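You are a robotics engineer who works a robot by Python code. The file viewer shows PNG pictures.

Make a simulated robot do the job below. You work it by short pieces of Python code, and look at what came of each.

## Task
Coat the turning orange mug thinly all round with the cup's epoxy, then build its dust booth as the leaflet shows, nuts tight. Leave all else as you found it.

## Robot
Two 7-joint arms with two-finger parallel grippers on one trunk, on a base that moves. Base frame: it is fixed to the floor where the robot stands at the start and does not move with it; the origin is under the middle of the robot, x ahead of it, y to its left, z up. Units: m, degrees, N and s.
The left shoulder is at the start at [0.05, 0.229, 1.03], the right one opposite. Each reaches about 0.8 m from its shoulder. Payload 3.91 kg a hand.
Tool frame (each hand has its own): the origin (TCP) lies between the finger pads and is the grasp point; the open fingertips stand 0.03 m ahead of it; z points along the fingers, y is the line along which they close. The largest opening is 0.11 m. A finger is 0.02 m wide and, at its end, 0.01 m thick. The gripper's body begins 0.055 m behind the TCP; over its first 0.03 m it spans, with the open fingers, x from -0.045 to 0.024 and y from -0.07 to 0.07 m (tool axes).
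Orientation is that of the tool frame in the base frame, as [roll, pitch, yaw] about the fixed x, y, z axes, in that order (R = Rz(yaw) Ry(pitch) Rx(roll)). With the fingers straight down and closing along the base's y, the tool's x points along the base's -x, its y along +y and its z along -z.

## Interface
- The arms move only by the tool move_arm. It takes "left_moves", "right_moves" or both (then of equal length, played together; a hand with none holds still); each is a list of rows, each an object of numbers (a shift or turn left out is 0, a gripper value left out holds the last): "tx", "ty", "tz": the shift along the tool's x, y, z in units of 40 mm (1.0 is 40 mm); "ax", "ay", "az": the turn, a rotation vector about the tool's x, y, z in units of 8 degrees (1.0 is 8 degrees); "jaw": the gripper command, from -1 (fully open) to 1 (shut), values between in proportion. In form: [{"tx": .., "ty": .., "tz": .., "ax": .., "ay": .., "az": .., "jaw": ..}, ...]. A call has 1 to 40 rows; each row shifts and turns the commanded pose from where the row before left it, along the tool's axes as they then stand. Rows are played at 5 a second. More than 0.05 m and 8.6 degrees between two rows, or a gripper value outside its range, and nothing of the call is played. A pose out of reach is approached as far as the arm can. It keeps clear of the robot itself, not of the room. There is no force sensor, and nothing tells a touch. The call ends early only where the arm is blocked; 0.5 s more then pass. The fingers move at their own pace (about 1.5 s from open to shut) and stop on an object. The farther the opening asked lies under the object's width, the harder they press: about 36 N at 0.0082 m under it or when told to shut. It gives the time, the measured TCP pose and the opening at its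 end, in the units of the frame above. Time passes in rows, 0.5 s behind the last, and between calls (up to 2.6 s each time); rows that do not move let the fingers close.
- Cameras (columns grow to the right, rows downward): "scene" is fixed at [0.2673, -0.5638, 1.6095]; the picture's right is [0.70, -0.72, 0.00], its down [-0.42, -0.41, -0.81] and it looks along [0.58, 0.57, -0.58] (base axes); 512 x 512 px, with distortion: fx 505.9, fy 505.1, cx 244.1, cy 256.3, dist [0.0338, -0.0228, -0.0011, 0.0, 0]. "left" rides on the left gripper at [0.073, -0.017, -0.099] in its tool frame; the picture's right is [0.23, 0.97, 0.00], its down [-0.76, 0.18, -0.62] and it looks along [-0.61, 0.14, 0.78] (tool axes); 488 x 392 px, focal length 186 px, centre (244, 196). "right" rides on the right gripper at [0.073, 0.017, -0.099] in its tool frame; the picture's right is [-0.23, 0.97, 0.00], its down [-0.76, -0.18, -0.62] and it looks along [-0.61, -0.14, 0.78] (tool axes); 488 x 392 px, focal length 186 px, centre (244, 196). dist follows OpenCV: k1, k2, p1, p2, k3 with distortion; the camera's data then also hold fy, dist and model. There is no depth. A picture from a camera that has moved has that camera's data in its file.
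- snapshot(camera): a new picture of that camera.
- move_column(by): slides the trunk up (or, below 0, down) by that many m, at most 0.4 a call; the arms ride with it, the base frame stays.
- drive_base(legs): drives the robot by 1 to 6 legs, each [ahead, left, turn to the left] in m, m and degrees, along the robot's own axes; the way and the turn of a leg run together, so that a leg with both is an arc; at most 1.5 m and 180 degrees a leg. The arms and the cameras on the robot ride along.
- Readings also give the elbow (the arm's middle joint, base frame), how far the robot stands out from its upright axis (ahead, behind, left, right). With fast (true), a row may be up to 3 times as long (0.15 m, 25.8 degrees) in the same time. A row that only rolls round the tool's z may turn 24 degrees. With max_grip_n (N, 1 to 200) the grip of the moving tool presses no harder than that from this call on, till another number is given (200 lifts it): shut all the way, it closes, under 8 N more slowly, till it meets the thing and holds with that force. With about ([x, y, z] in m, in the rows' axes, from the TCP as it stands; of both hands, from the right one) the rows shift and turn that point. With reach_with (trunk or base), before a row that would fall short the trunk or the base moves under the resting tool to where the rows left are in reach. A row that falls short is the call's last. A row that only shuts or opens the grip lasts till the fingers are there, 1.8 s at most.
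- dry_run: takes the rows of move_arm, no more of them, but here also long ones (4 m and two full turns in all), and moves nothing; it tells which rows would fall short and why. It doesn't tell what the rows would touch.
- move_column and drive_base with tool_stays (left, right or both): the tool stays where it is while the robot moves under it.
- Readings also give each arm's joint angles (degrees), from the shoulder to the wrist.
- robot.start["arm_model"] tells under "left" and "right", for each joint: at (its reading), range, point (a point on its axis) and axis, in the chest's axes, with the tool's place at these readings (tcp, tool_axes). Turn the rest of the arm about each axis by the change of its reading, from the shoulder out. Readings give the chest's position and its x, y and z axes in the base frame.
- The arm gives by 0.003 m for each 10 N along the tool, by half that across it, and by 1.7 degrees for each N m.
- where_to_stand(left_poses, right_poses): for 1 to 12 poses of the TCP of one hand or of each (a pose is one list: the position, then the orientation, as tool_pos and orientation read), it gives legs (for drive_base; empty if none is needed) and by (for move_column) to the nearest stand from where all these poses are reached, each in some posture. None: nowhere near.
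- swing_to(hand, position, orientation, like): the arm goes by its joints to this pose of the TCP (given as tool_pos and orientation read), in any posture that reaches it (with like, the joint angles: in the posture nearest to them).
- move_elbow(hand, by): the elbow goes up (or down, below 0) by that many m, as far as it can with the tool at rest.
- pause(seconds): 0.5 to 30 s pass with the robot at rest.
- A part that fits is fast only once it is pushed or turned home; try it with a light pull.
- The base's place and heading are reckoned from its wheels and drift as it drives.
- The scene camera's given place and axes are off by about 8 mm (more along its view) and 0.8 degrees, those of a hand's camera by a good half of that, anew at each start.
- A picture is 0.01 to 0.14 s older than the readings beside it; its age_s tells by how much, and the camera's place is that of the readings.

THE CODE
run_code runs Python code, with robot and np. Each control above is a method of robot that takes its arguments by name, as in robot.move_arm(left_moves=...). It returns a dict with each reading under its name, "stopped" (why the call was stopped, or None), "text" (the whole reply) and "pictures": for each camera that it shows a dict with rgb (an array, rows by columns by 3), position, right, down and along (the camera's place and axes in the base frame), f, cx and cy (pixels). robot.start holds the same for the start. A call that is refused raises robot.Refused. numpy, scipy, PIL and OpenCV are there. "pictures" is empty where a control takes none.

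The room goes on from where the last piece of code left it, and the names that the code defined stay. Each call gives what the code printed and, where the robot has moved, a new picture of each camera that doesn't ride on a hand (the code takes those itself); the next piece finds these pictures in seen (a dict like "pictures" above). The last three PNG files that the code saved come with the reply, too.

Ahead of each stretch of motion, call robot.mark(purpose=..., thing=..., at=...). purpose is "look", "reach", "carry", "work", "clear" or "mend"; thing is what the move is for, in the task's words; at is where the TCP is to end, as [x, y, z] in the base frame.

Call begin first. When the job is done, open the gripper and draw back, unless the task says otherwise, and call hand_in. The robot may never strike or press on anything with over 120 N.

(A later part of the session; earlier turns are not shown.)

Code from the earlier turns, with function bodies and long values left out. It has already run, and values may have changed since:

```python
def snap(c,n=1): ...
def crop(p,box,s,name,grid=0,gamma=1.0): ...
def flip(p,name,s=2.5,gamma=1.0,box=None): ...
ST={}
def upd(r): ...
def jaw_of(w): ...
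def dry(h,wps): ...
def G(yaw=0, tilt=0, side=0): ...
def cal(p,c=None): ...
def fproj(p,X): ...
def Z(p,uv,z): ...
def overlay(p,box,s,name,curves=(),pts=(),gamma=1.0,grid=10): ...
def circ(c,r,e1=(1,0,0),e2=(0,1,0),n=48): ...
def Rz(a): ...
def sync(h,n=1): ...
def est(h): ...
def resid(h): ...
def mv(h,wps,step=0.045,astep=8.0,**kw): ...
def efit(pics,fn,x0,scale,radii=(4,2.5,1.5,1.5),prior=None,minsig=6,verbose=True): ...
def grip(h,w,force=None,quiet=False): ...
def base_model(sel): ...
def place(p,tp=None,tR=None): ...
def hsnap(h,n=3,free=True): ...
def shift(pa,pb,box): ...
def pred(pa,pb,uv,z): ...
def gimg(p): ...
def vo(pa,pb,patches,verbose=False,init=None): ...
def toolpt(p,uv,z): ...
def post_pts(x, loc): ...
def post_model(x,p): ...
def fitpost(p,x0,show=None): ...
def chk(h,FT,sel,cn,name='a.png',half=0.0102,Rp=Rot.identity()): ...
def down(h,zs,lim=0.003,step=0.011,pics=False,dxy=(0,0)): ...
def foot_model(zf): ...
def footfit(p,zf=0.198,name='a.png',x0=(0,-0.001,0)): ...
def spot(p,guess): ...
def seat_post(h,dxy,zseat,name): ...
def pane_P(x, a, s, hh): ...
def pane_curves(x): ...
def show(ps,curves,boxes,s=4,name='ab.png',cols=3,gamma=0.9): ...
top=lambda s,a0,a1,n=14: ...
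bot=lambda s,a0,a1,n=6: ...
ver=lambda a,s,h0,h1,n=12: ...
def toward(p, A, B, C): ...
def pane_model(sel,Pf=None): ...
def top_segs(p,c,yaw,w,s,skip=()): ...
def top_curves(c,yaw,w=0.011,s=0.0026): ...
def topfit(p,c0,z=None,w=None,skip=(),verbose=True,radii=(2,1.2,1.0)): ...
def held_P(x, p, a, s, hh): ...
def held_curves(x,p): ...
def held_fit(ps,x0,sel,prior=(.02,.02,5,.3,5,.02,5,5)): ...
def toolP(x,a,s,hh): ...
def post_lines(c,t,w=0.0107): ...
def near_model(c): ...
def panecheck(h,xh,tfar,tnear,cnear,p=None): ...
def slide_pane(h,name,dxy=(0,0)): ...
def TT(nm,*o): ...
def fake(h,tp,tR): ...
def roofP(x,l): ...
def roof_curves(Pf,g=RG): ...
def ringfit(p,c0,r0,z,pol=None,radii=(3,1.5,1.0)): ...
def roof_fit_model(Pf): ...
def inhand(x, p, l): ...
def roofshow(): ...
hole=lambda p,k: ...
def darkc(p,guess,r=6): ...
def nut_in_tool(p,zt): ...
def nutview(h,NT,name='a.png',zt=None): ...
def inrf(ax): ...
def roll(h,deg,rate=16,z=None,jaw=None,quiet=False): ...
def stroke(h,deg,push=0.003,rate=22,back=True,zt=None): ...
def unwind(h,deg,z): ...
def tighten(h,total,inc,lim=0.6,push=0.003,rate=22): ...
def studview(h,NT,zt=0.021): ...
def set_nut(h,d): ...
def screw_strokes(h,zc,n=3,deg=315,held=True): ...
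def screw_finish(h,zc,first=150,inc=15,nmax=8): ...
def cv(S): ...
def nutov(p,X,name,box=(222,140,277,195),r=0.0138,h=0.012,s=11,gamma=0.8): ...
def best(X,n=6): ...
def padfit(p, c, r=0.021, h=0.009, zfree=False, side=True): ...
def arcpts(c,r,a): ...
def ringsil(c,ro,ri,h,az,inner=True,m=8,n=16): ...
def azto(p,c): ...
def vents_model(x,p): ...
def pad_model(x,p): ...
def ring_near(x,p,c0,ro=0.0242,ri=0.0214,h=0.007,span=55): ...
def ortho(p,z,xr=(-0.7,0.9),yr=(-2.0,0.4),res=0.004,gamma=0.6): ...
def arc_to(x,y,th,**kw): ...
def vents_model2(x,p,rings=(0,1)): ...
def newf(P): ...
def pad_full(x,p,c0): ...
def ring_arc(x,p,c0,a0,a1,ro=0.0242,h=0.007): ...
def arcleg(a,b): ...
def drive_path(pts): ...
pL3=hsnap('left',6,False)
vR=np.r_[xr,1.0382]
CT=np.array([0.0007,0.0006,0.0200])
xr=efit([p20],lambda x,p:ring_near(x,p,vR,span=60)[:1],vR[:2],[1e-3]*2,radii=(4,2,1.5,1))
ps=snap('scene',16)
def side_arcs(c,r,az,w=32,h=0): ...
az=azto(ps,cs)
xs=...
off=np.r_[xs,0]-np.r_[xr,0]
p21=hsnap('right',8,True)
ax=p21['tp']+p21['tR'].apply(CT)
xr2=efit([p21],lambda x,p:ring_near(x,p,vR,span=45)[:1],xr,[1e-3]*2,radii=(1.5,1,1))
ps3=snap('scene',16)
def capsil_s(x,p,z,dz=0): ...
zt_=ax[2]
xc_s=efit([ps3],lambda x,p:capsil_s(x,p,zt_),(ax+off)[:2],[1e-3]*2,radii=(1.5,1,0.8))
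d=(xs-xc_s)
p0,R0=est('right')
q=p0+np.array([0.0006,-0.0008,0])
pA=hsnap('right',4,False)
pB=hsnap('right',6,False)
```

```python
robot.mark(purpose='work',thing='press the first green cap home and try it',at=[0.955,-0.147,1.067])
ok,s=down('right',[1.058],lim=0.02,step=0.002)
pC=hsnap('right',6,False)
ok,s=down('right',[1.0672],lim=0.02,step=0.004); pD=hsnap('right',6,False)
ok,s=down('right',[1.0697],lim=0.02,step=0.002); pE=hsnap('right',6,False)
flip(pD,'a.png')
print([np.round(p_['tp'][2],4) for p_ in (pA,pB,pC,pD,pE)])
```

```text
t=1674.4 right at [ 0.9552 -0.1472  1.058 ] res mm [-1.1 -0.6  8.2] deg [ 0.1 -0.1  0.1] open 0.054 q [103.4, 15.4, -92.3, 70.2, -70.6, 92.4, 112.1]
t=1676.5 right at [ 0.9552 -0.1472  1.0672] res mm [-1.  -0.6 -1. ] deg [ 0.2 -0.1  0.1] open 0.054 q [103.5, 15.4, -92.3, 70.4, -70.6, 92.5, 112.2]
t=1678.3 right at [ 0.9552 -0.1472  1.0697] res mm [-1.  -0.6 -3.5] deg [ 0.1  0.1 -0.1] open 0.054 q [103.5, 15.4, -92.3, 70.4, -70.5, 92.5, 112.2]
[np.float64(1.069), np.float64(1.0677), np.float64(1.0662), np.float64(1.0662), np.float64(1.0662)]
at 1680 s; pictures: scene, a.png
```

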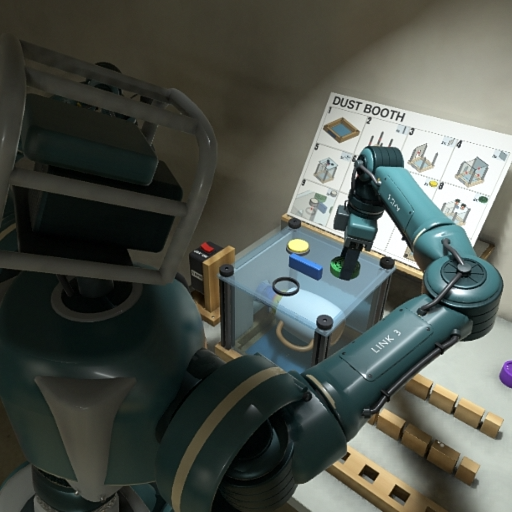

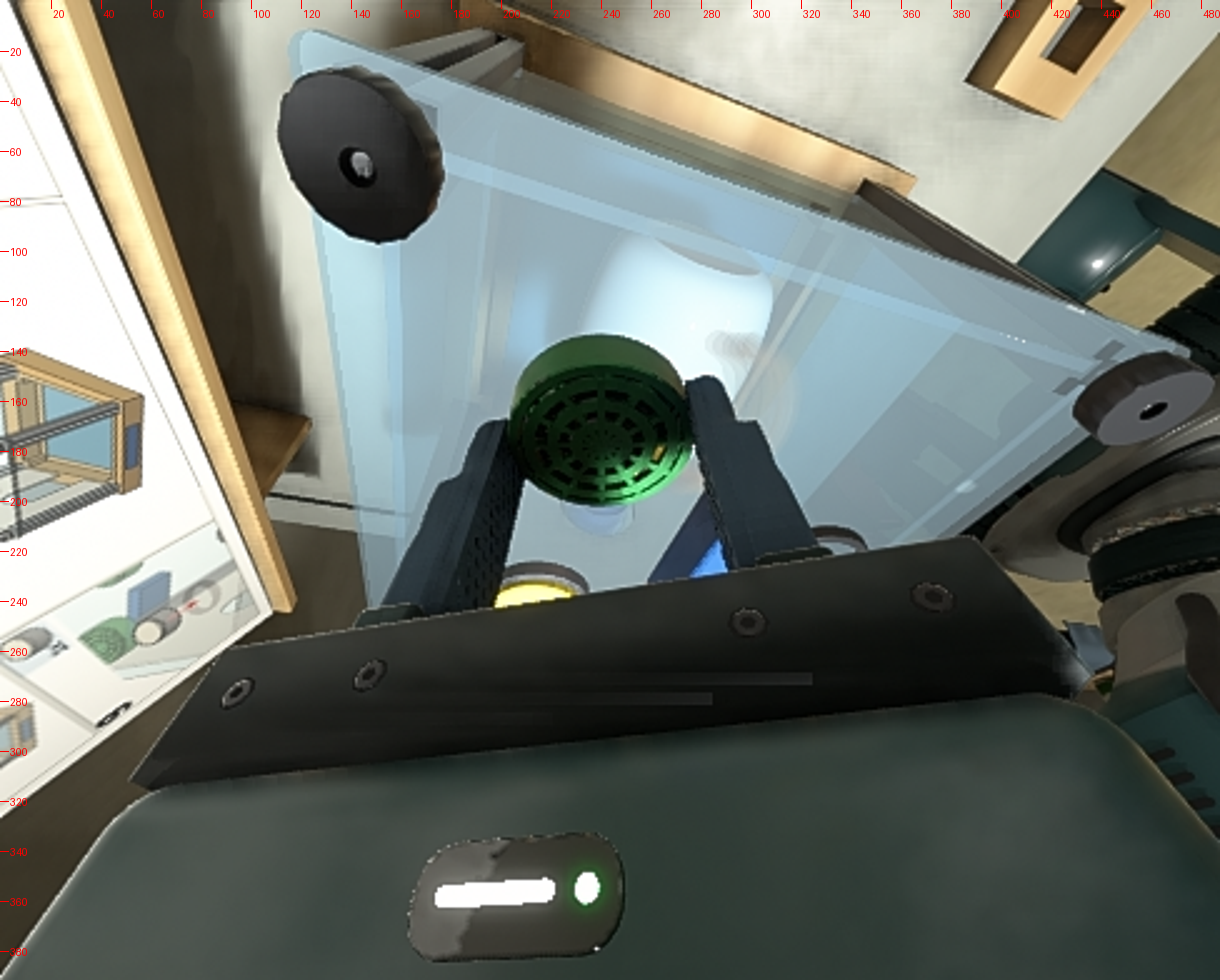

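```python
for nm,a,b in (('A-B',pA,pB),('B-C',pB,pC),('C-D',pC,pD),('D-E',pD,pE)):
    print(nm,shift(a,b,(425,135,487,182)),shift(a,b,(105,20,185,100)),shift(a,b,(215,130,265,200)))
```

```text
A-B (array([1.84, 1.5 ], dtype=float32), 0.971) (array([-1.87,  0.74], dtype=float32), 0.988) (array([-0.01,  0.01], dtype=float32), 0.997)
B-C (array([0.72, 0.66], dtype=float32), 0.979) (array([-0.7 ,  0.53], dtype=float32), 0.993) (array([ 0.01, -0.02], dtype=float32), 0.994)
C-D (array([-0.25, -0.25], dtype=float32), 0.975) (array([-0.05,  0.02], dtype=float32), 0.999) (array([0.03, 0.01], dtype=float32), 0.998)
D-E (array([-0.13, -0.01], dtype=float32), 0.996) (array([ 0.04, -0.08], dtype=float32), 0.999) (array([ 0.01, -0.01], dtype=float32), 0.999)
at 1680 s; pictures: none, as the robot has not moved
```

```python
robot.mark(purpose='clear',thing='first green cap',at=[0.955,-0.15,1.10])
p0,R0=est('right')
mv('right',[(np.r_[p0[:2],1.067],None),(np.r_[p0[:2],1.067],None,jaw_of(0.066)),(np.r_[p0[:2],1.067],None),(np.r_[p0[:2],1.067],None)],free=False,max_grip_n=200)
k1=np.array([0.776,-0.727,0.8146]); R4=G(-20,0)
robot.mark(purpose='reach',thing='second green cap',at=[0.776,-0.727,0.834])
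mv('right',[(p0+np.array([0.002,-0.003,0.025]),None,None,0.012),((0.94,-0.22,1.12),G(-50,-6),jaw_of(0.072)),((0.88,-0.42,1.09),G(-35,-3)),((0.80,-0.66,0.97),R4),((k1[0],k1[1],0.895),R4,None,0.03),((k1[0],k1[1],0.882),R4,None,0.01),((k1[0],k1[1],0.882),R4)])
p22=hsnap('right',6,True)
g=p22['rgb'].astype(int); m=((g[...,1]-g[...,0])>25)&((g[...,1]-g[...,2])>15); m[225:]=0; m[:,:190]=0; m[:,300:]=0; vv,uu=np.nonzero(m); c=Z(p22,(uu.mean(),vv.mean()),0.812); print(c)
xk1=efit([p22],lambda x,p:ringsil([x[0],x[1],0.8146],x[2],0,0.0146,azto(p,c),inner=False),[c[0],c[1],0.028],[1e-3]*3,radii=(4,2.5,1.5,1))
overlay(p22,(190,100,295,200),9,'a.png',[circ([xk1[0],xk1[1],0.8146],xk1[2]),circ([xk1[0],xk1[1],0.8],xk1[2])],grid=10)
```

```text
t=1680.7 right at [ 0.9552 -0.1472  1.067 ] res mm [-0.5 -0.8  0.4] deg [ 0.1  0.1 -0.1] open 0.066 q [103.6, 15.4, -92.2, 70.1, -70.5, 92.7, 112.0]
t=1685.9 right at [ 0.776 -0.727  0.882] res mm [ 2.2 -2.2  0.4] deg [ 0.  -0.2  0.1] open 0.0717 q [88.1, 94.8, -102.6, 84.5, -88.4, 75.4, 10.8]
[ 0.7757 -0.7275  0.812 ]
efit [ 0.773  -0.7257  0.0282] n 33 med|r| 0.05
at 1687 s; pictures: scene, a.png
```

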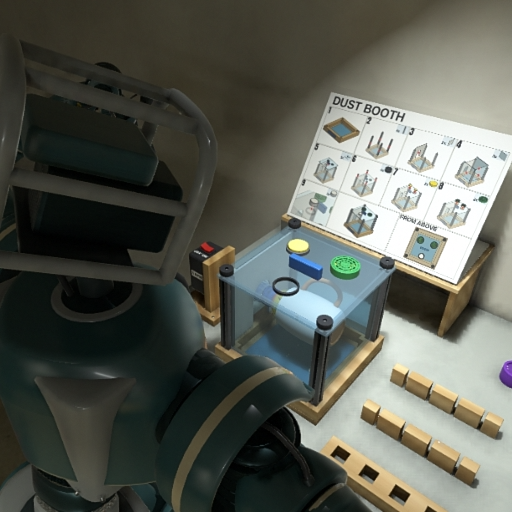

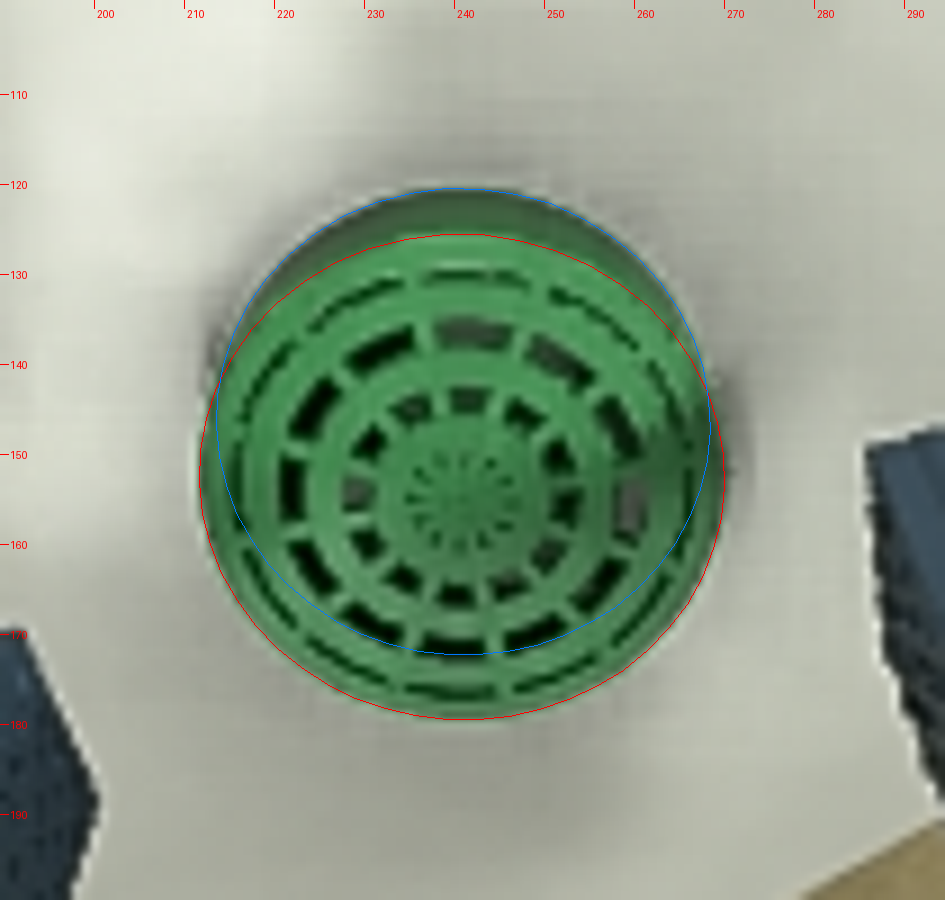

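```python
k1=np.array([0.7735,-0.7260,0.8146])
robot.mark(purpose='reach',thing='second green cap',at=[0.7735,-0.726,0.834])
r=mv('right',[((k1[0],k1[1],0.845),R4,jaw_of(0.068),0.015),((k1[0],k1[1],0.834),R4,None,0.006)],free=False)
if abs(resid('right')[0][2])<0.003 and not r['stopped']: grip('right',None,30)
p23=hsnap('right',6,False)
xk=efit([p23],lambda x,p:ringsil([x[0],x[1],x[2]],0.028,0,0.0146,azto(p,k1),inner=False,m=25),[*k1],[1e-3]*3,radii=(2.5,1.5,1),prior=[0.02,0.02,0.3]); CT1=p23['tR'].inv().apply(xk-p23['tp']); print(CT1,p23['tp'])
overlay(p23,(190,120,295,215),9,'a.png',[circ(xk,0.028),circ(xk-np.array([0,0,0.0146]),0.028)],grid=10)
vL=vR+Rz(5.3).apply([0,0.11,0]); R5=G(-55,0); print(vL)
dry('right',[((0.78,-0.70,0.95),R4),((0.86,-0.45,1.10),G(-40,0)),((0.93,-0.15,1.125),R5),((vL[0],vL[1],1.095),R5),((vL[0],vL[1],1.058),R5)])
```

```text
t=1688.6 right at [ 0.7735 -0.726   0.834 ] res mm [-0.4 -0.2 -1.9] deg [-0.1 -0.2  0.1] open 0.0681 q [82.7, 92.2, -107.1, 82.5, -86.3, 65.6, 10.7]
t=1689.7 right grip open 0.0551 res mm [-0.2 -0.2 -0.2] deg [-0.1 -0.2  0.1]
efit [ 0.774  -0.727   0.8165] n 32 med|r| 0.05
[0.0008 0.0005 0.0173] [ 0.7733 -0.7262  0.8338]
[ 0.9426 -0.0358  1.0382]
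every row is in reach
at 1692 s; pictures: scene, a.png
```

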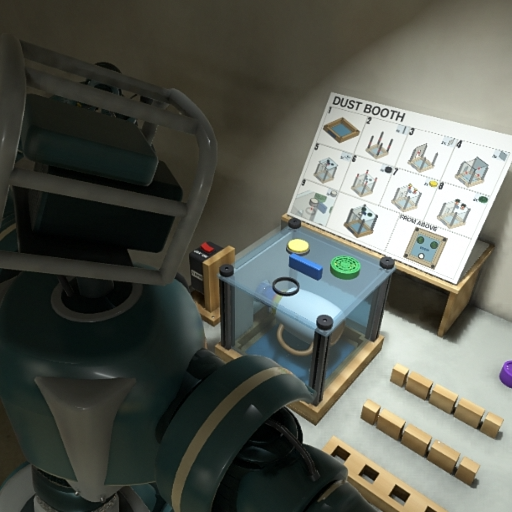

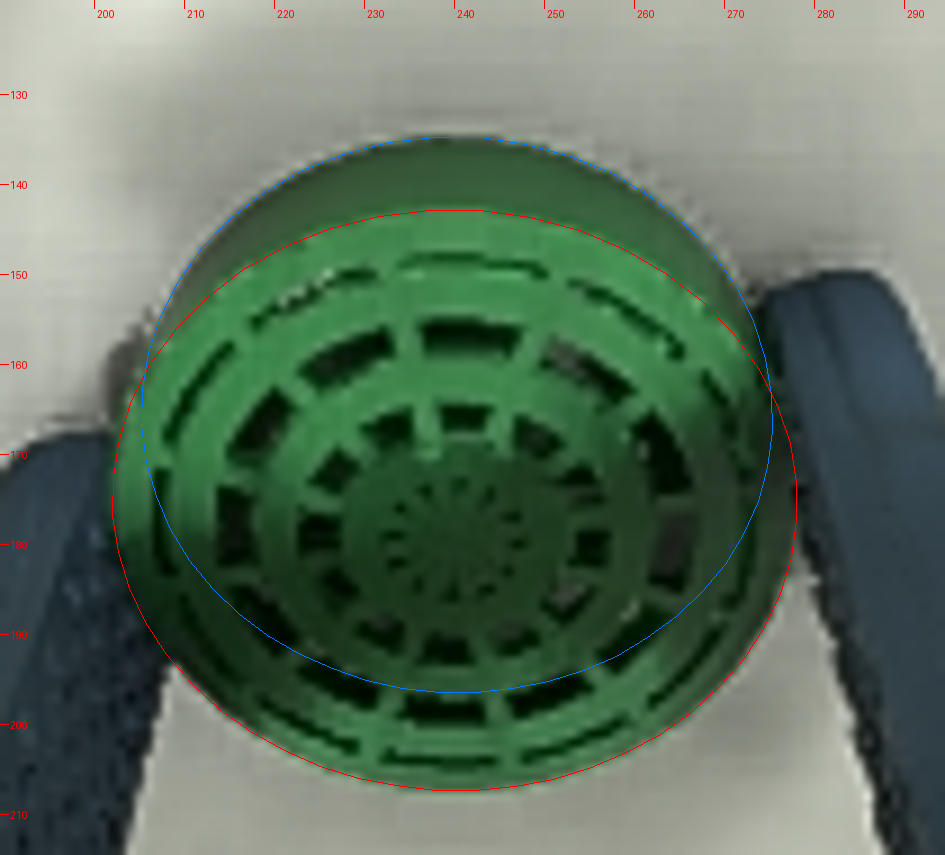

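```python
zc1=p23['tp'][2]-0.0186
xk=efit([p23],lambda x,p:ringsil([x[0],x[1],zc1],x[2],0,0.0146,azto(p,k1),inner=False,m=25),[k1[0],k1[1],0.0283],[1e-3]*3,radii=(2,1.5,1)); CT1=p23['tR'].inv().apply(np.r_[xk[:2],zc1]-p23['tp']); rc=xk[2]; print(CT1)
t=vL+np.array([0,0,0.0146+0.012])-R5.apply(CT1); print(t)
robot.mark(purpose='carry',thing='second green cap to the left vent',at=[float(t[0]),float(t[1]),1.065])
mv('right',[((k1[0],k1[1],0.86),R4,None,0.012),((0.78,-0.70,0.95),R4),((0.855,-0.46,1.095),G(-40,0)),((0.93,-0.15,1.125),R5),(t+np.array([0,-0.02,0.03]),R5,None,0.035),(t+np.array([0,-0.002,0.008]),R5,None,0.015),(t,R5,None,0.005),(t,R5)])
p24=hsnap('right',8,True); ax=p24['tp']+p24['tR'].apply(CT1)
xr=efit([p24],lambda x,p:ring_near(x,p,vL,span=50)[:1],vL[:2],[1e-3]*2,radii=(3,2,1.5,1)); print('ring-cap',(xr-ax[:2])*1000)
overlay(p24,(190,105,290,215),9,'a.png',ring_near(xr,p24,vL,span=60)+ringsil(ax,rc,0,0.0146,azto(p24,ax),inner=False),grid=10)
ps4=snap('scene',16); cs=Z(ps4,(297.5,247),1.0382); az=azto(ps4,cs)
xs=efit([ps],lambda x,p:[arcpts([x[0],x[1],1.0312],0.0242,az+np.radians(np.linspace(-85,85,24)))],cs[:2],[1e-3]*2,radii=(2,1.5,1,0.8))
off=np.r_[xs,0]-np.r_[xr,0]
xc_s=efit([ps4],lambda x,p:capsil_s(x,p,ax[2]),(ax+off)[:2],[1e-3]*2,radii=(1.5,1,0.8)); d=xs-xc_s; print('scene: across view',d@np.array([-np.sin(az),np.cos(az)])*1000,np.array([-np.sin(az),np.cos(az)]))
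overlay(ps4,(275,220,320,262),22,'b.png',capsil_s(xc_s,ps4,ax[2])+[circ([xs[0],xs[1],1.0312],0.0242)],grid=5,gamma=0.8)
```

```text
efit [ 0.7733 -0.7265  0.0284] n 32 med|r| 0.05
[0.     0.0003 0.0186]
[ 0.9428 -0.0356  1.0834]
t=1698.1 right at [ 0.9428 -0.0356  1.0834] res mm [ 0.3 -1.5 -0.2] deg [-0.1  0.2 -0.1] open 0.0551 q [105.1, -7.0, -90.5, 52.4, -76.6, 97.4, 116.7]
efit [ 0.942  -0.0359] n 21 med|r| 0.04
ring-cap [-0.6366  0.2695]
efit [ 0.9469 -0.0416] n 25 med|r| 0.14
efit [ 0.9466 -0.0427] n 21 med|r| 0.07
scene: across view -0.7134186794651972 [ 0.6094 -0.7929]
at 1704 s; pictures: scene, a.png, b.png
```

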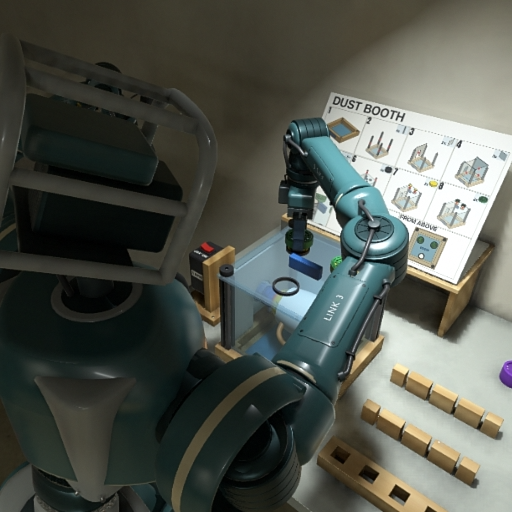

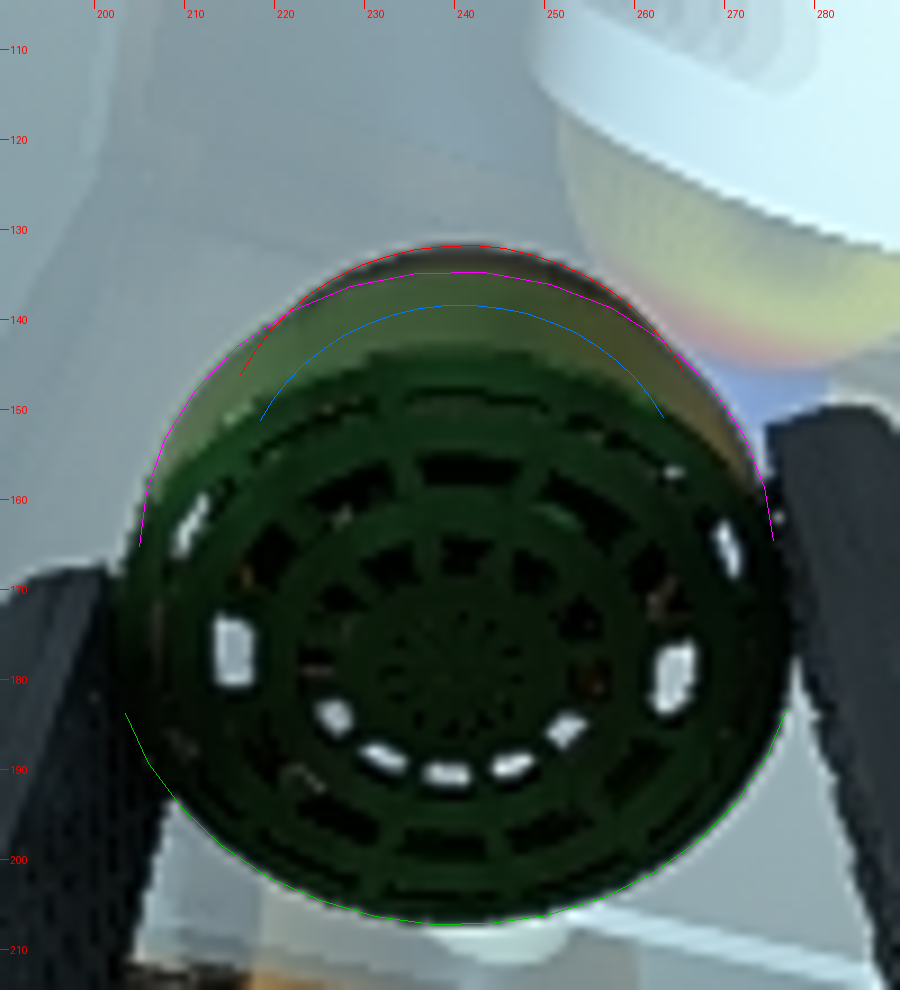

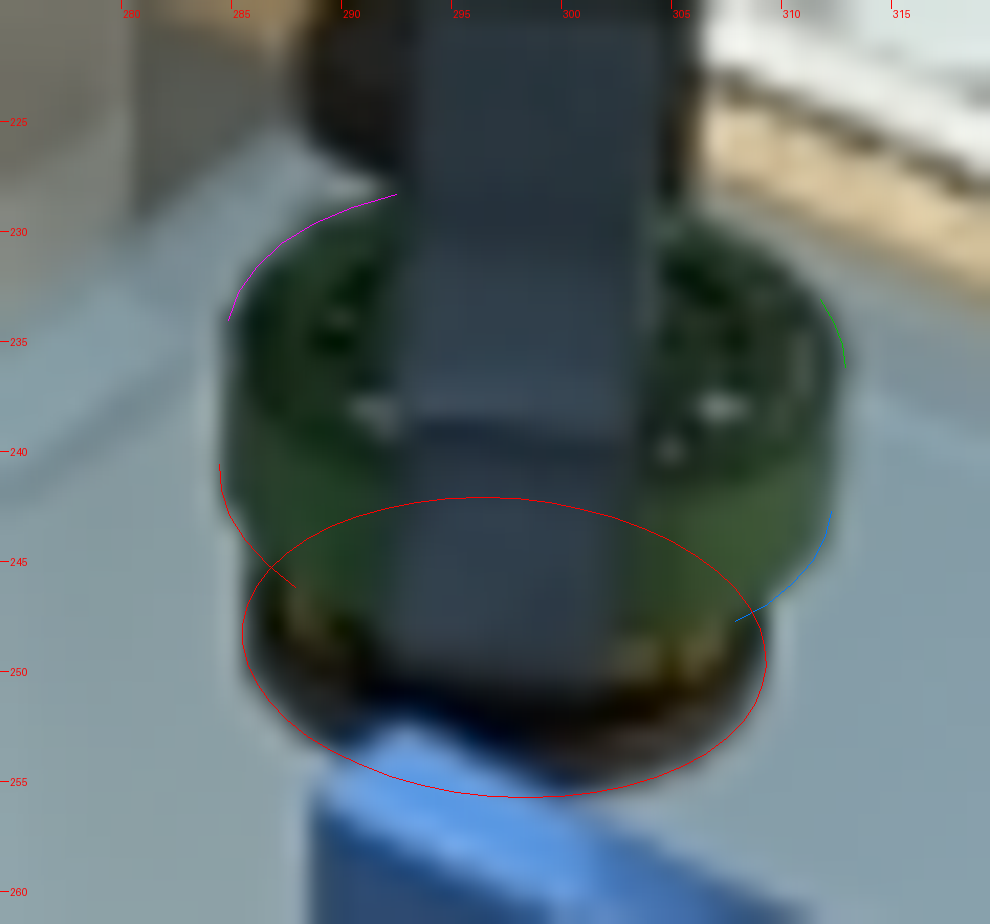

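```python
p0,R0=est('right'); q=p0+np.array([-0.0004,0.0002,0])
robot.mark(purpose='work',thing='press the second green cap home',at=[float(q[0]),float(q[1]),1.0645])
mv('right',[(np.r_[q[:2],1.0745],None,None,0.0045),(np.r_[q[:2],1.0675],None,None,0.002)],free=False)
pA=hsnap('right',4,False); pB=pC=pD=pE=pA
if resid('right')[0][2]<0.0028:
    ok,s=down('right',[1.056],lim=0.02,step=0.002); pC=hsnap('right',4,False)
    ok,s=down('right',[1.0675],lim=0.02,step=0.003); pE=hsnap('right',4,False)
    print([np.round(p_['tp'][2],4) for p_ in (pA,pC,pE)])
flip(pE,'a.png')
```

```text
t=1705.4 right at [ 0.9425 -0.0358  1.0675] res mm [ 0.9 -0.1  0.3] deg [-0.2  0.3 -0.1] open 0.0551 q [103.6, -6.8, -91.3, 53.4, -77.2, 96.1, 117.1]
t=1707.7 right at [ 0.9425 -0.0358  1.056 ] res mm [0.4 0.7 8.3] deg [ 0.  -0.2 -0.2] open 0.0551 q [103.4, -6.3, -91.5, 54.4, -77.6, 95.3, 117.7]
t=1709.5 right at [ 0.9425 -0.0358  1.0675] res mm [ 0.5  0.8 -3.2] deg [-0.1 -0.1 -0.1] open 0.0551 q [103.5, -6.4, -91.5, 54.4, -77.4, 95.5, 117.7]
[np.float64(1.0678), np.float64(1.0643), np.float64(1.0643)]
at 1710 s; pictures: scene, a.png
```

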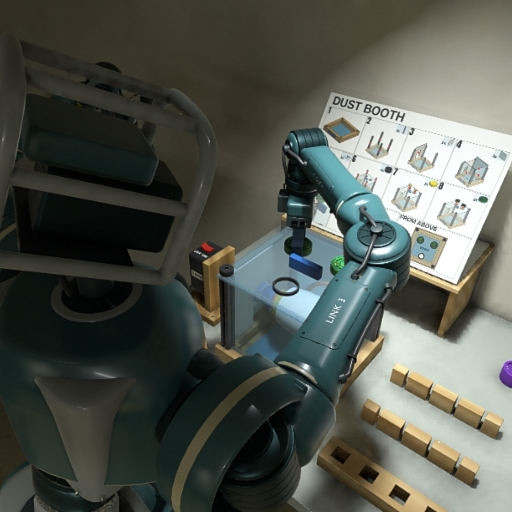

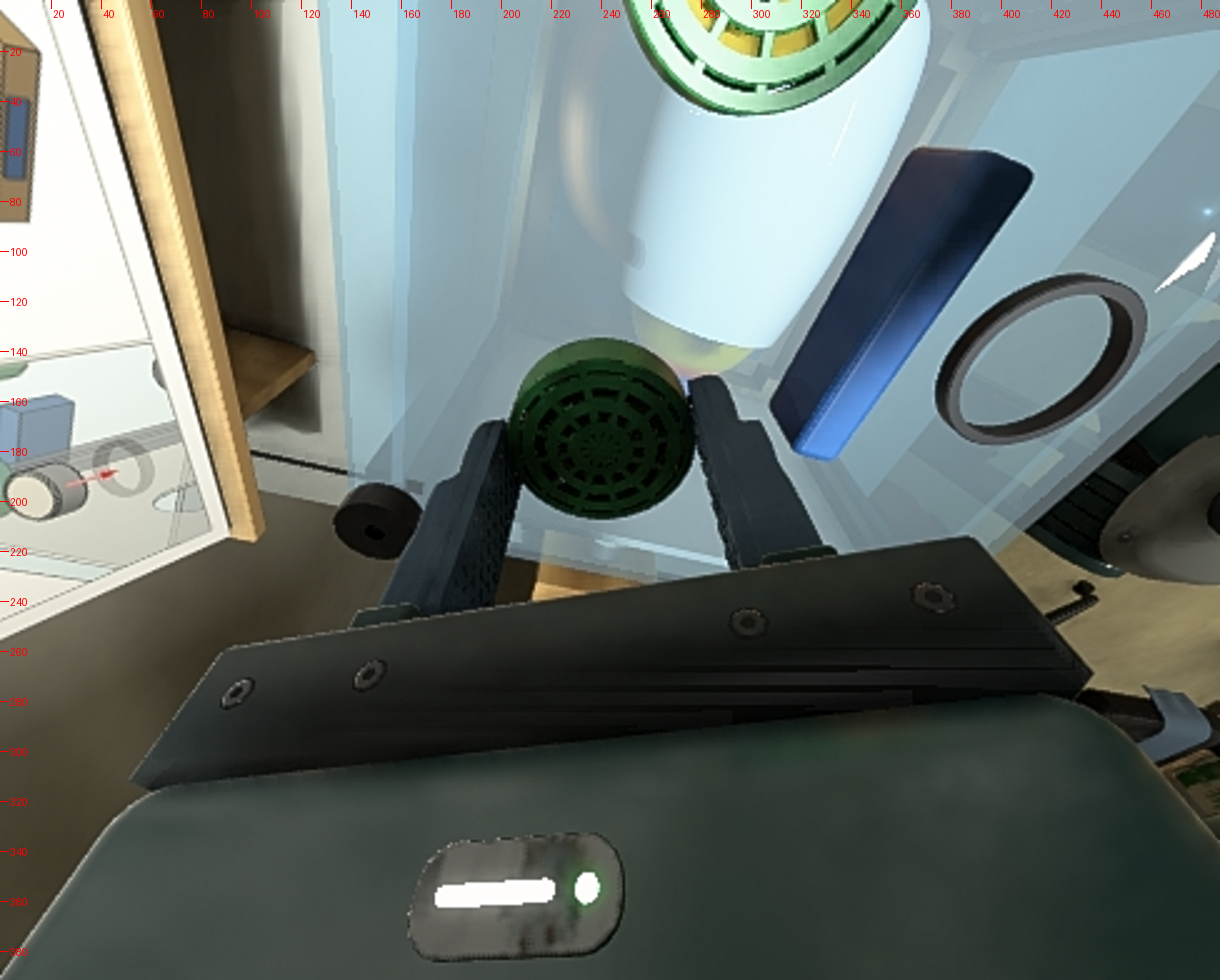

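```python
print(shift(pC,pE,(370,100,465,180)))
c=Z(pE,(416.5,144),1.036); print(c)
xd=efit([pE],lambda x,p:ringsil([x[0],x[1],1.0312+x[4]],x[2],x[3],x[4],azto(p,c)),[c[0],c[1],0.0256,0.0215,0.006],[1e-3]*5,radii=(4,2.5,1.5,1))
overlay(pE,(365,100,470,185),10,'a.png',ringsil([xd[0],xd[1],1.0312+xd[4]],xd[2],xd[3],xd[4],azto(pE,c)),grid=10)
robot.mark(purpose='clear',thing='second green cap',at=[0.86,-0.40,1.16])
p0,R0=est('right')
mv('right',[(np.r_[p0[:2],1.0648],None),(np.r_[p0[:2],1.0648],None,jaw_of(0.0615)),(np.r_[p0[:2],1.0648],None),(np.r_[p0[:2],1.0648],None),(np.r_[p0[:2],1.095],None,None,0.01),((0.93,-0.10,1.135),R5),((0.86,-0.40,1.16),G(-70,0),jaw_of(0.08))],max_grip_n=200)
pz=hsnap('right',5,True); flip(pz,'b.png')
dR=np.array([xd[0],xd[1],1.0312+xd[4]])
# hygrometer in the left tool
HT=pL3['tR'].inv().apply(Z(pL3,(247.5,176),0.819)-pL3['tp']); print(HT)
for yaw in (5,-15):
    Rr=G(yaw,14); t=dR+np.array([0,0,0.019+0.012])-Rr.apply(HT); print(t)
    dry('left',[((0.80,0.05,1.14),Rr),(t+np.array([0,0.01,0.02]),Rr),(t-np.array([0,0,0.025]),Rr)])
```

```text
(array([-0.36, -0.12], dtype=float32), 0.986)
[ 0.8339 -0.1035  1.036 ]
efit [ 0.8328 -0.101   0.0249  0.0213  0.0062] n 65 med|r| 0.07
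t=1714.6 right at [ 0.86 -0.4   1.16] res mm [ 0.5  4.8 -1.3] deg [ 0.1 -0.3 -0.1] open 0.0802 q [122.3, 56.5, -95.1, 100.7, -68.0, 107.6, 118.2]
[-0.0013 -0.0007  0.0196]
[ 0.8294 -0.102   1.0877]
every row is in reach
[ 0.8293 -0.1008  1.0877]
every row is in reach
at 1716 s; pictures: scene, a.png, b.png
```

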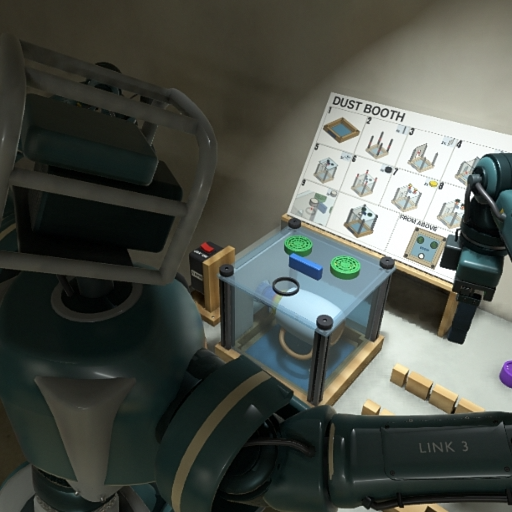

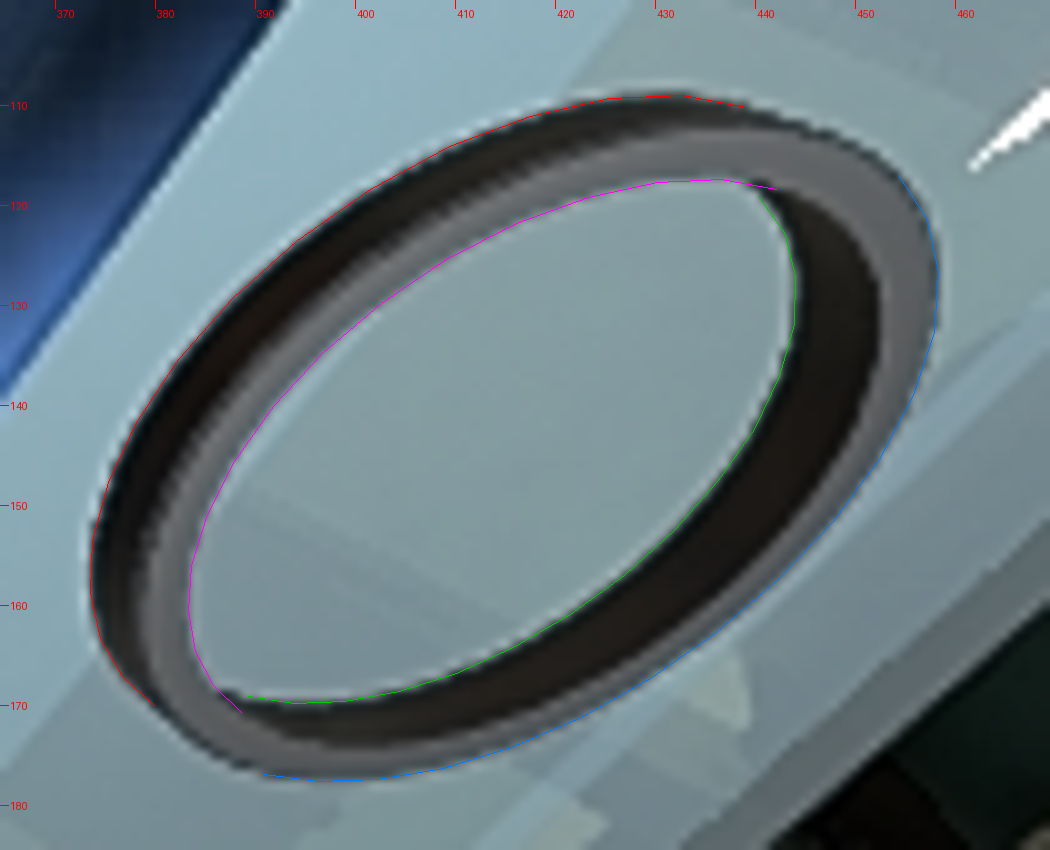

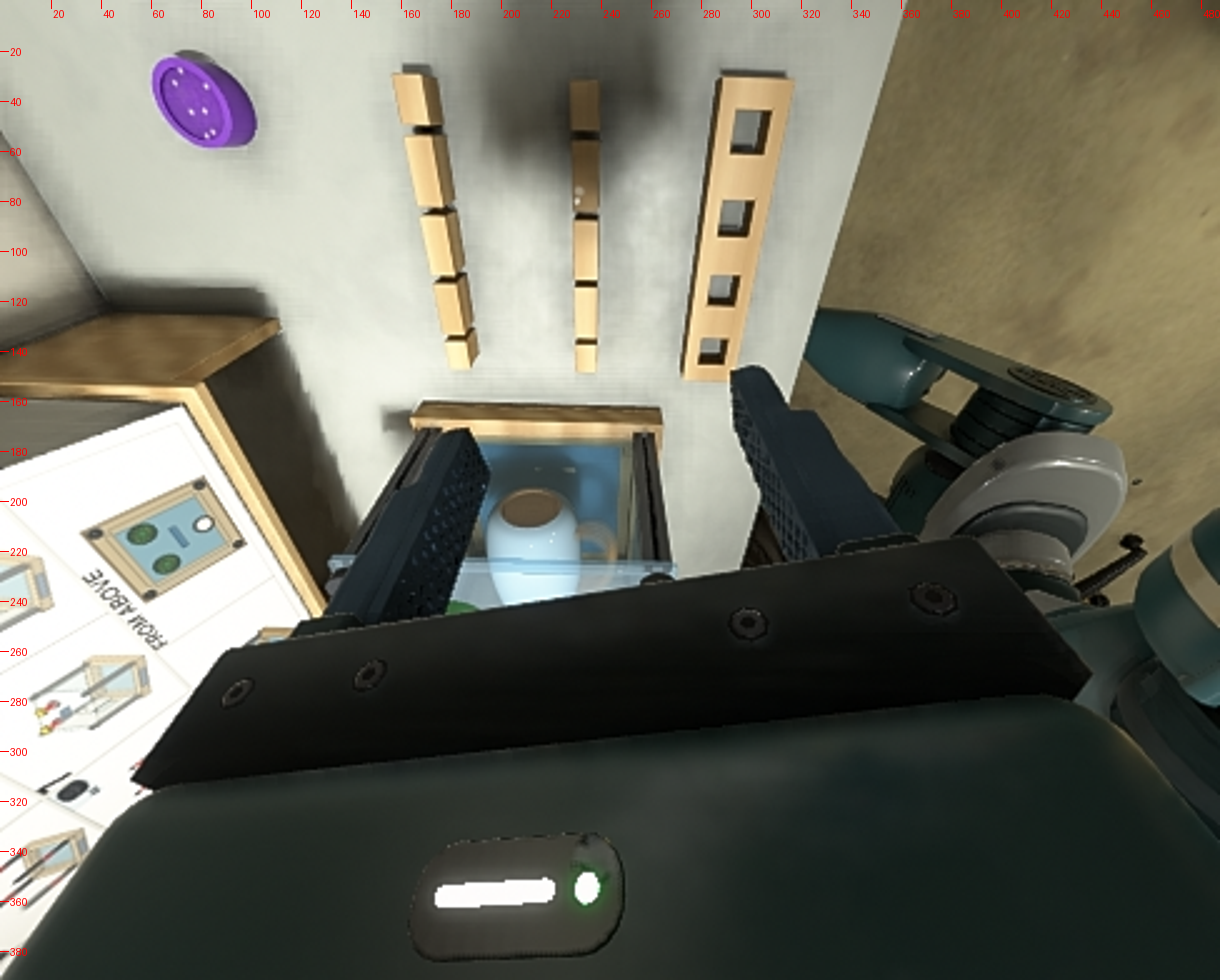

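```python
R6=G(-4,14); t=dR+np.array([0,0,0.019+0.011])-R6.apply(HT)
robot.mark(purpose='carry',thing='hygrometer to its ring on the roof',at=[float(t[0]),float(t[1]),1.07])
sync('left')
mv('left',[((0.80,0.05,1.145),R6),(t+np.array([-0.004,0.025,0.028]),R6,None,0.035),(t+np.array([0,0.002,0.008]),R6,None,0.015),(t,R6,None,0.005),(t,R6)])
p25=hsnap('left',8,True); ax=p25['tp']+p25['tR'].apply(HT)
xr=efit([p25],lambda x,p:ring_near(x,p,dR,ro=0.025,ri=0.0214,h=0.0062,span=50),dR[:2],[1e-3]*2,radii=(3,2,1.5,1)); print('ring-dial',(xr-ax[:2])*1000)
overlay(p25,(205,120,295,210),11,'a.png',ring_near(xr,p25,dR,ro=0.025,ri=0.0214,h=0.0062,span=60)+ringsil(ax,0.0208,0,0.019,azto(p25,ax),inner=False),grid=10)
ps5=snap('scene',16); crop(ps5,(262,255,312,302),20,'b.png',5,0.8)
```

```text
t=1719.8 left at [ 0.8293 -0.1015  1.0867] res mm [-0.2  0.3 -1.4] deg [ 0.   0.  -0.1] open 0.0401 q [122.7, 19.3, -101.3, 110.1, -74.8, 78.3, 82.3]
efit [ 0.8338 -0.1   ] n 35 med|r| 0.08
ring-dial [1.0534 0.9348]
at 1725 s; pictures: scene, a.png, b.png
```

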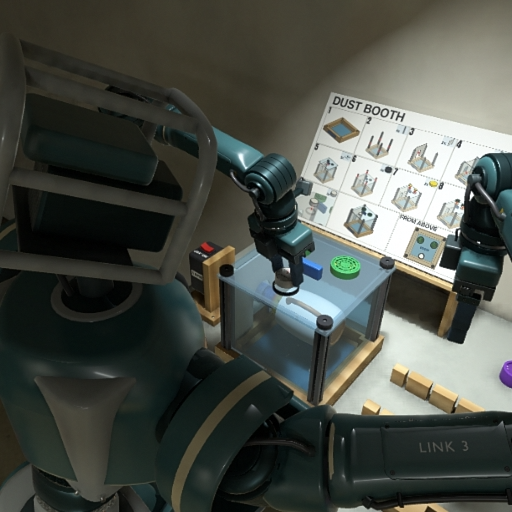

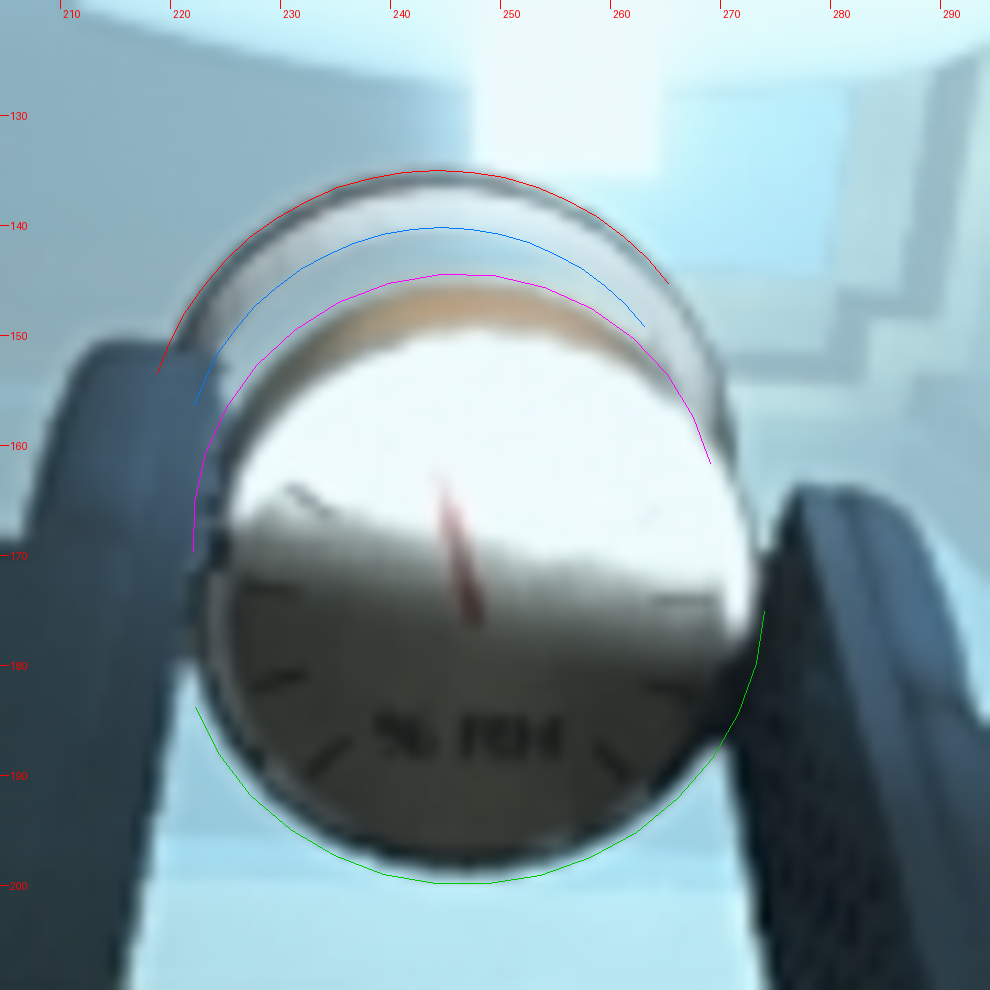

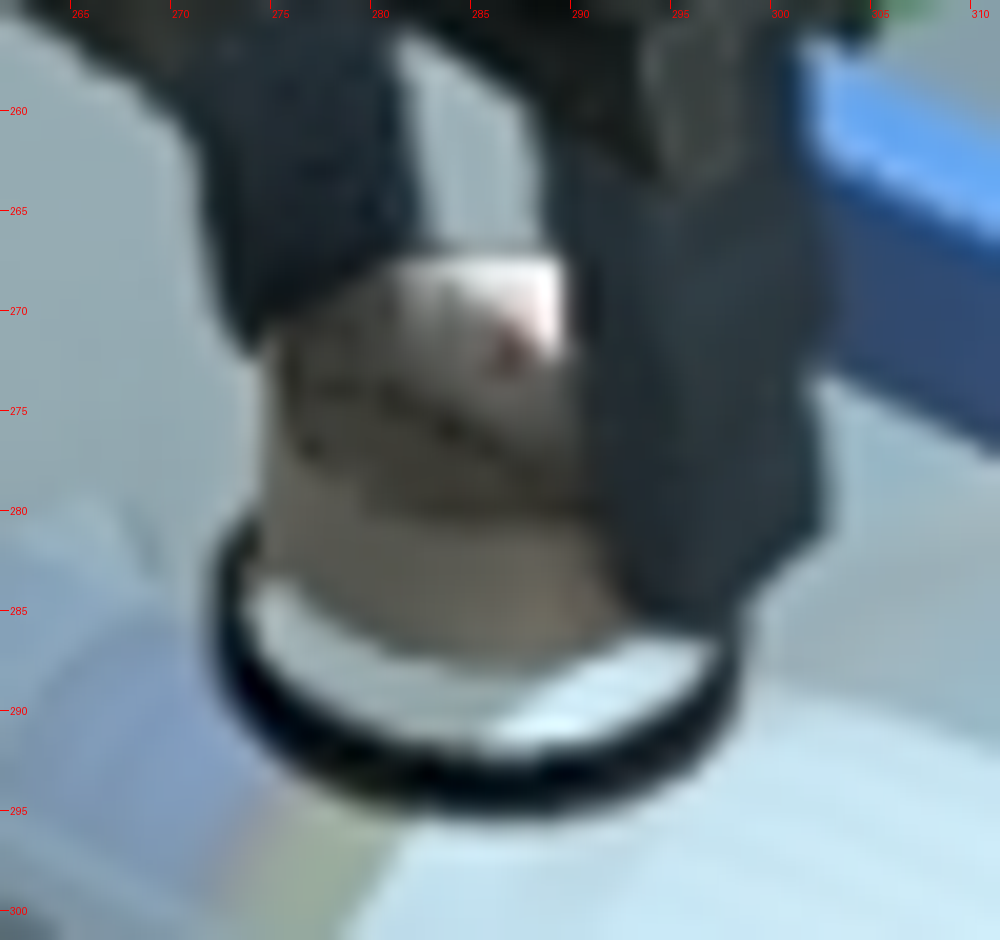

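```python
p0,R0=est('left'); q=p0+np.array([0.0009,0.0008,0])
robot.mark(purpose='work',thing='press the hygrometer into its ring',at=[float(q[0]),float(q[1]),1.0695])
mv('left',[(np.r_[q[:2],1.079],None,None,0.004),(np.r_[q[:2],1.0715],None,None,0.002)],free=False)
pA=hsnap('left',5,False); ax=pA['tp']+pA['tR'].apply(HT)
xr2=efit([pA],lambda x,p:ring_near(x,p,dR,ro=0.025,ri=0.0214,h=0.0062,span=50)[:1],xr,[1e-3]*2,radii=(2,1.5,1)); print('ring-dial',(xr2-ax[:2])*1000)
overlay(pA,(205,120,295,210),11,'a.png',ring_near(xr2,pA,dR,ro=0.025,ri=0.0214,h=0.0062,span=60),grid=10)
ps6=snap('scene',10); crop(ps6,(262,255,312,302),20,'b.png',5,0.8)
```

```text
t=1726.9 left at [ 0.8301 -0.1005  1.0715] res mm [-1.1 -0.8  5.1] deg [-0.4 -0.4  0.2] open 0.0401 q [121.7, 19.5, -102.0, 110.9, -76.4, 77.0, 83.3]
efit [ 0.8324 -0.1001] n 21 med|r| 0.17
ring-dial [-0.2331  0.9264]
at 1731 s; pictures: scene, a.png, b.png
```

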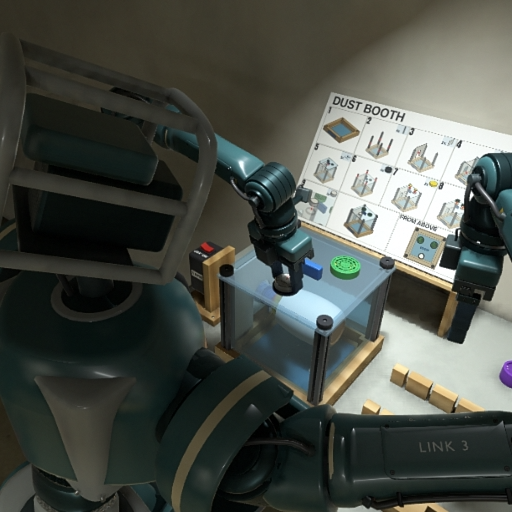

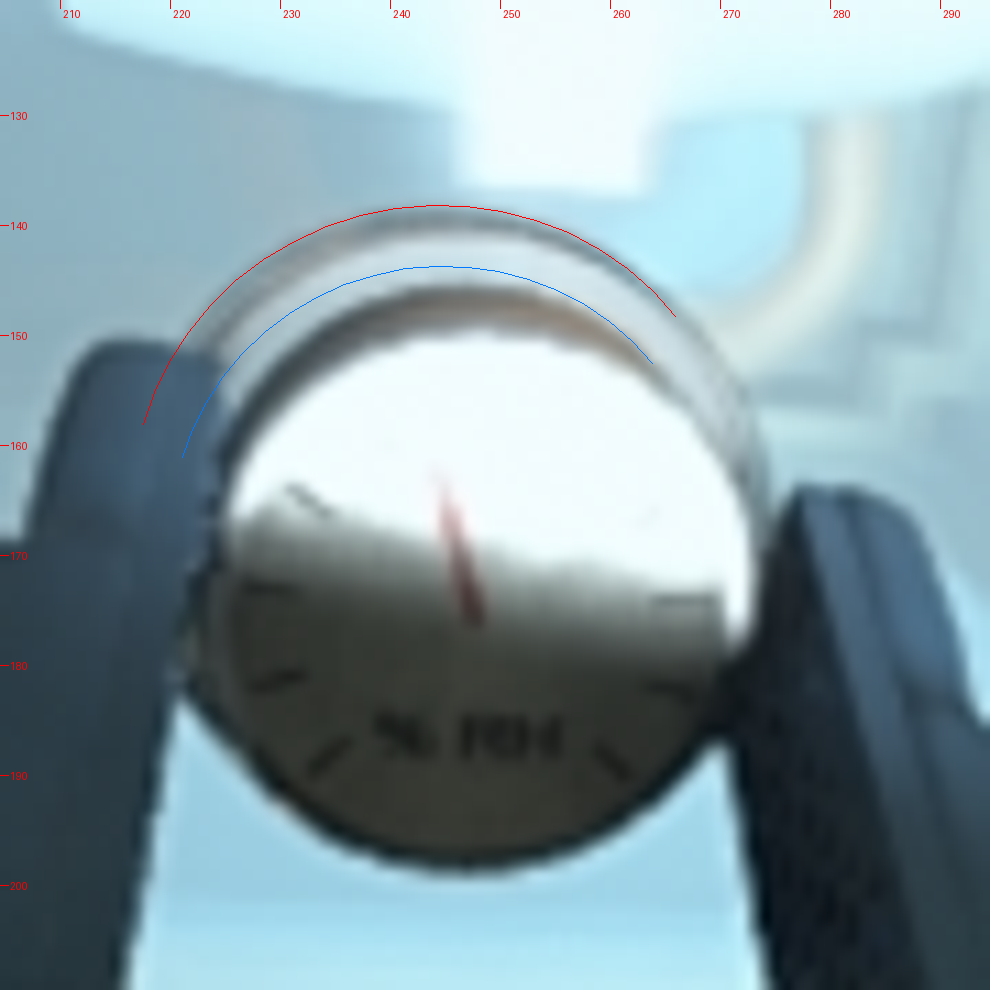

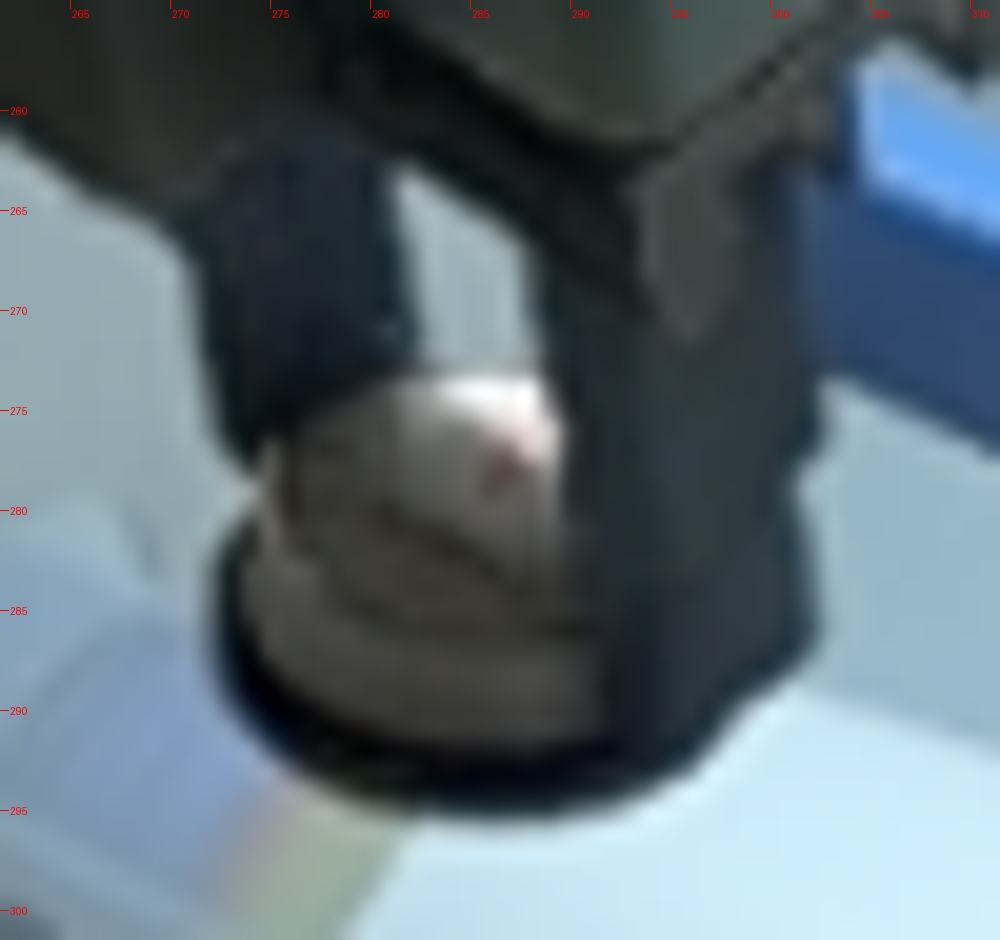

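```python
print(fproj(cal(ps5),np.array([[0.8335,-0.1,1.066],[0.8335,-0.1,1.056]])), shift(ps5,ps6,(276,262,298,282)))
flip(pA,'a.png'); print(p25['tp'],pA['tp'],ST['chest position'])
r=upd(robot.pause(seconds=0.5)) if False else None
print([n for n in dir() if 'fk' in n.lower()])
```

```text
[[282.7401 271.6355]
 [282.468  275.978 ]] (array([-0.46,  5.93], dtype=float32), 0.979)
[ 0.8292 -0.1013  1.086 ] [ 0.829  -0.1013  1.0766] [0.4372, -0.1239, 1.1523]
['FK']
at 1731 s; pictures: a.png
```

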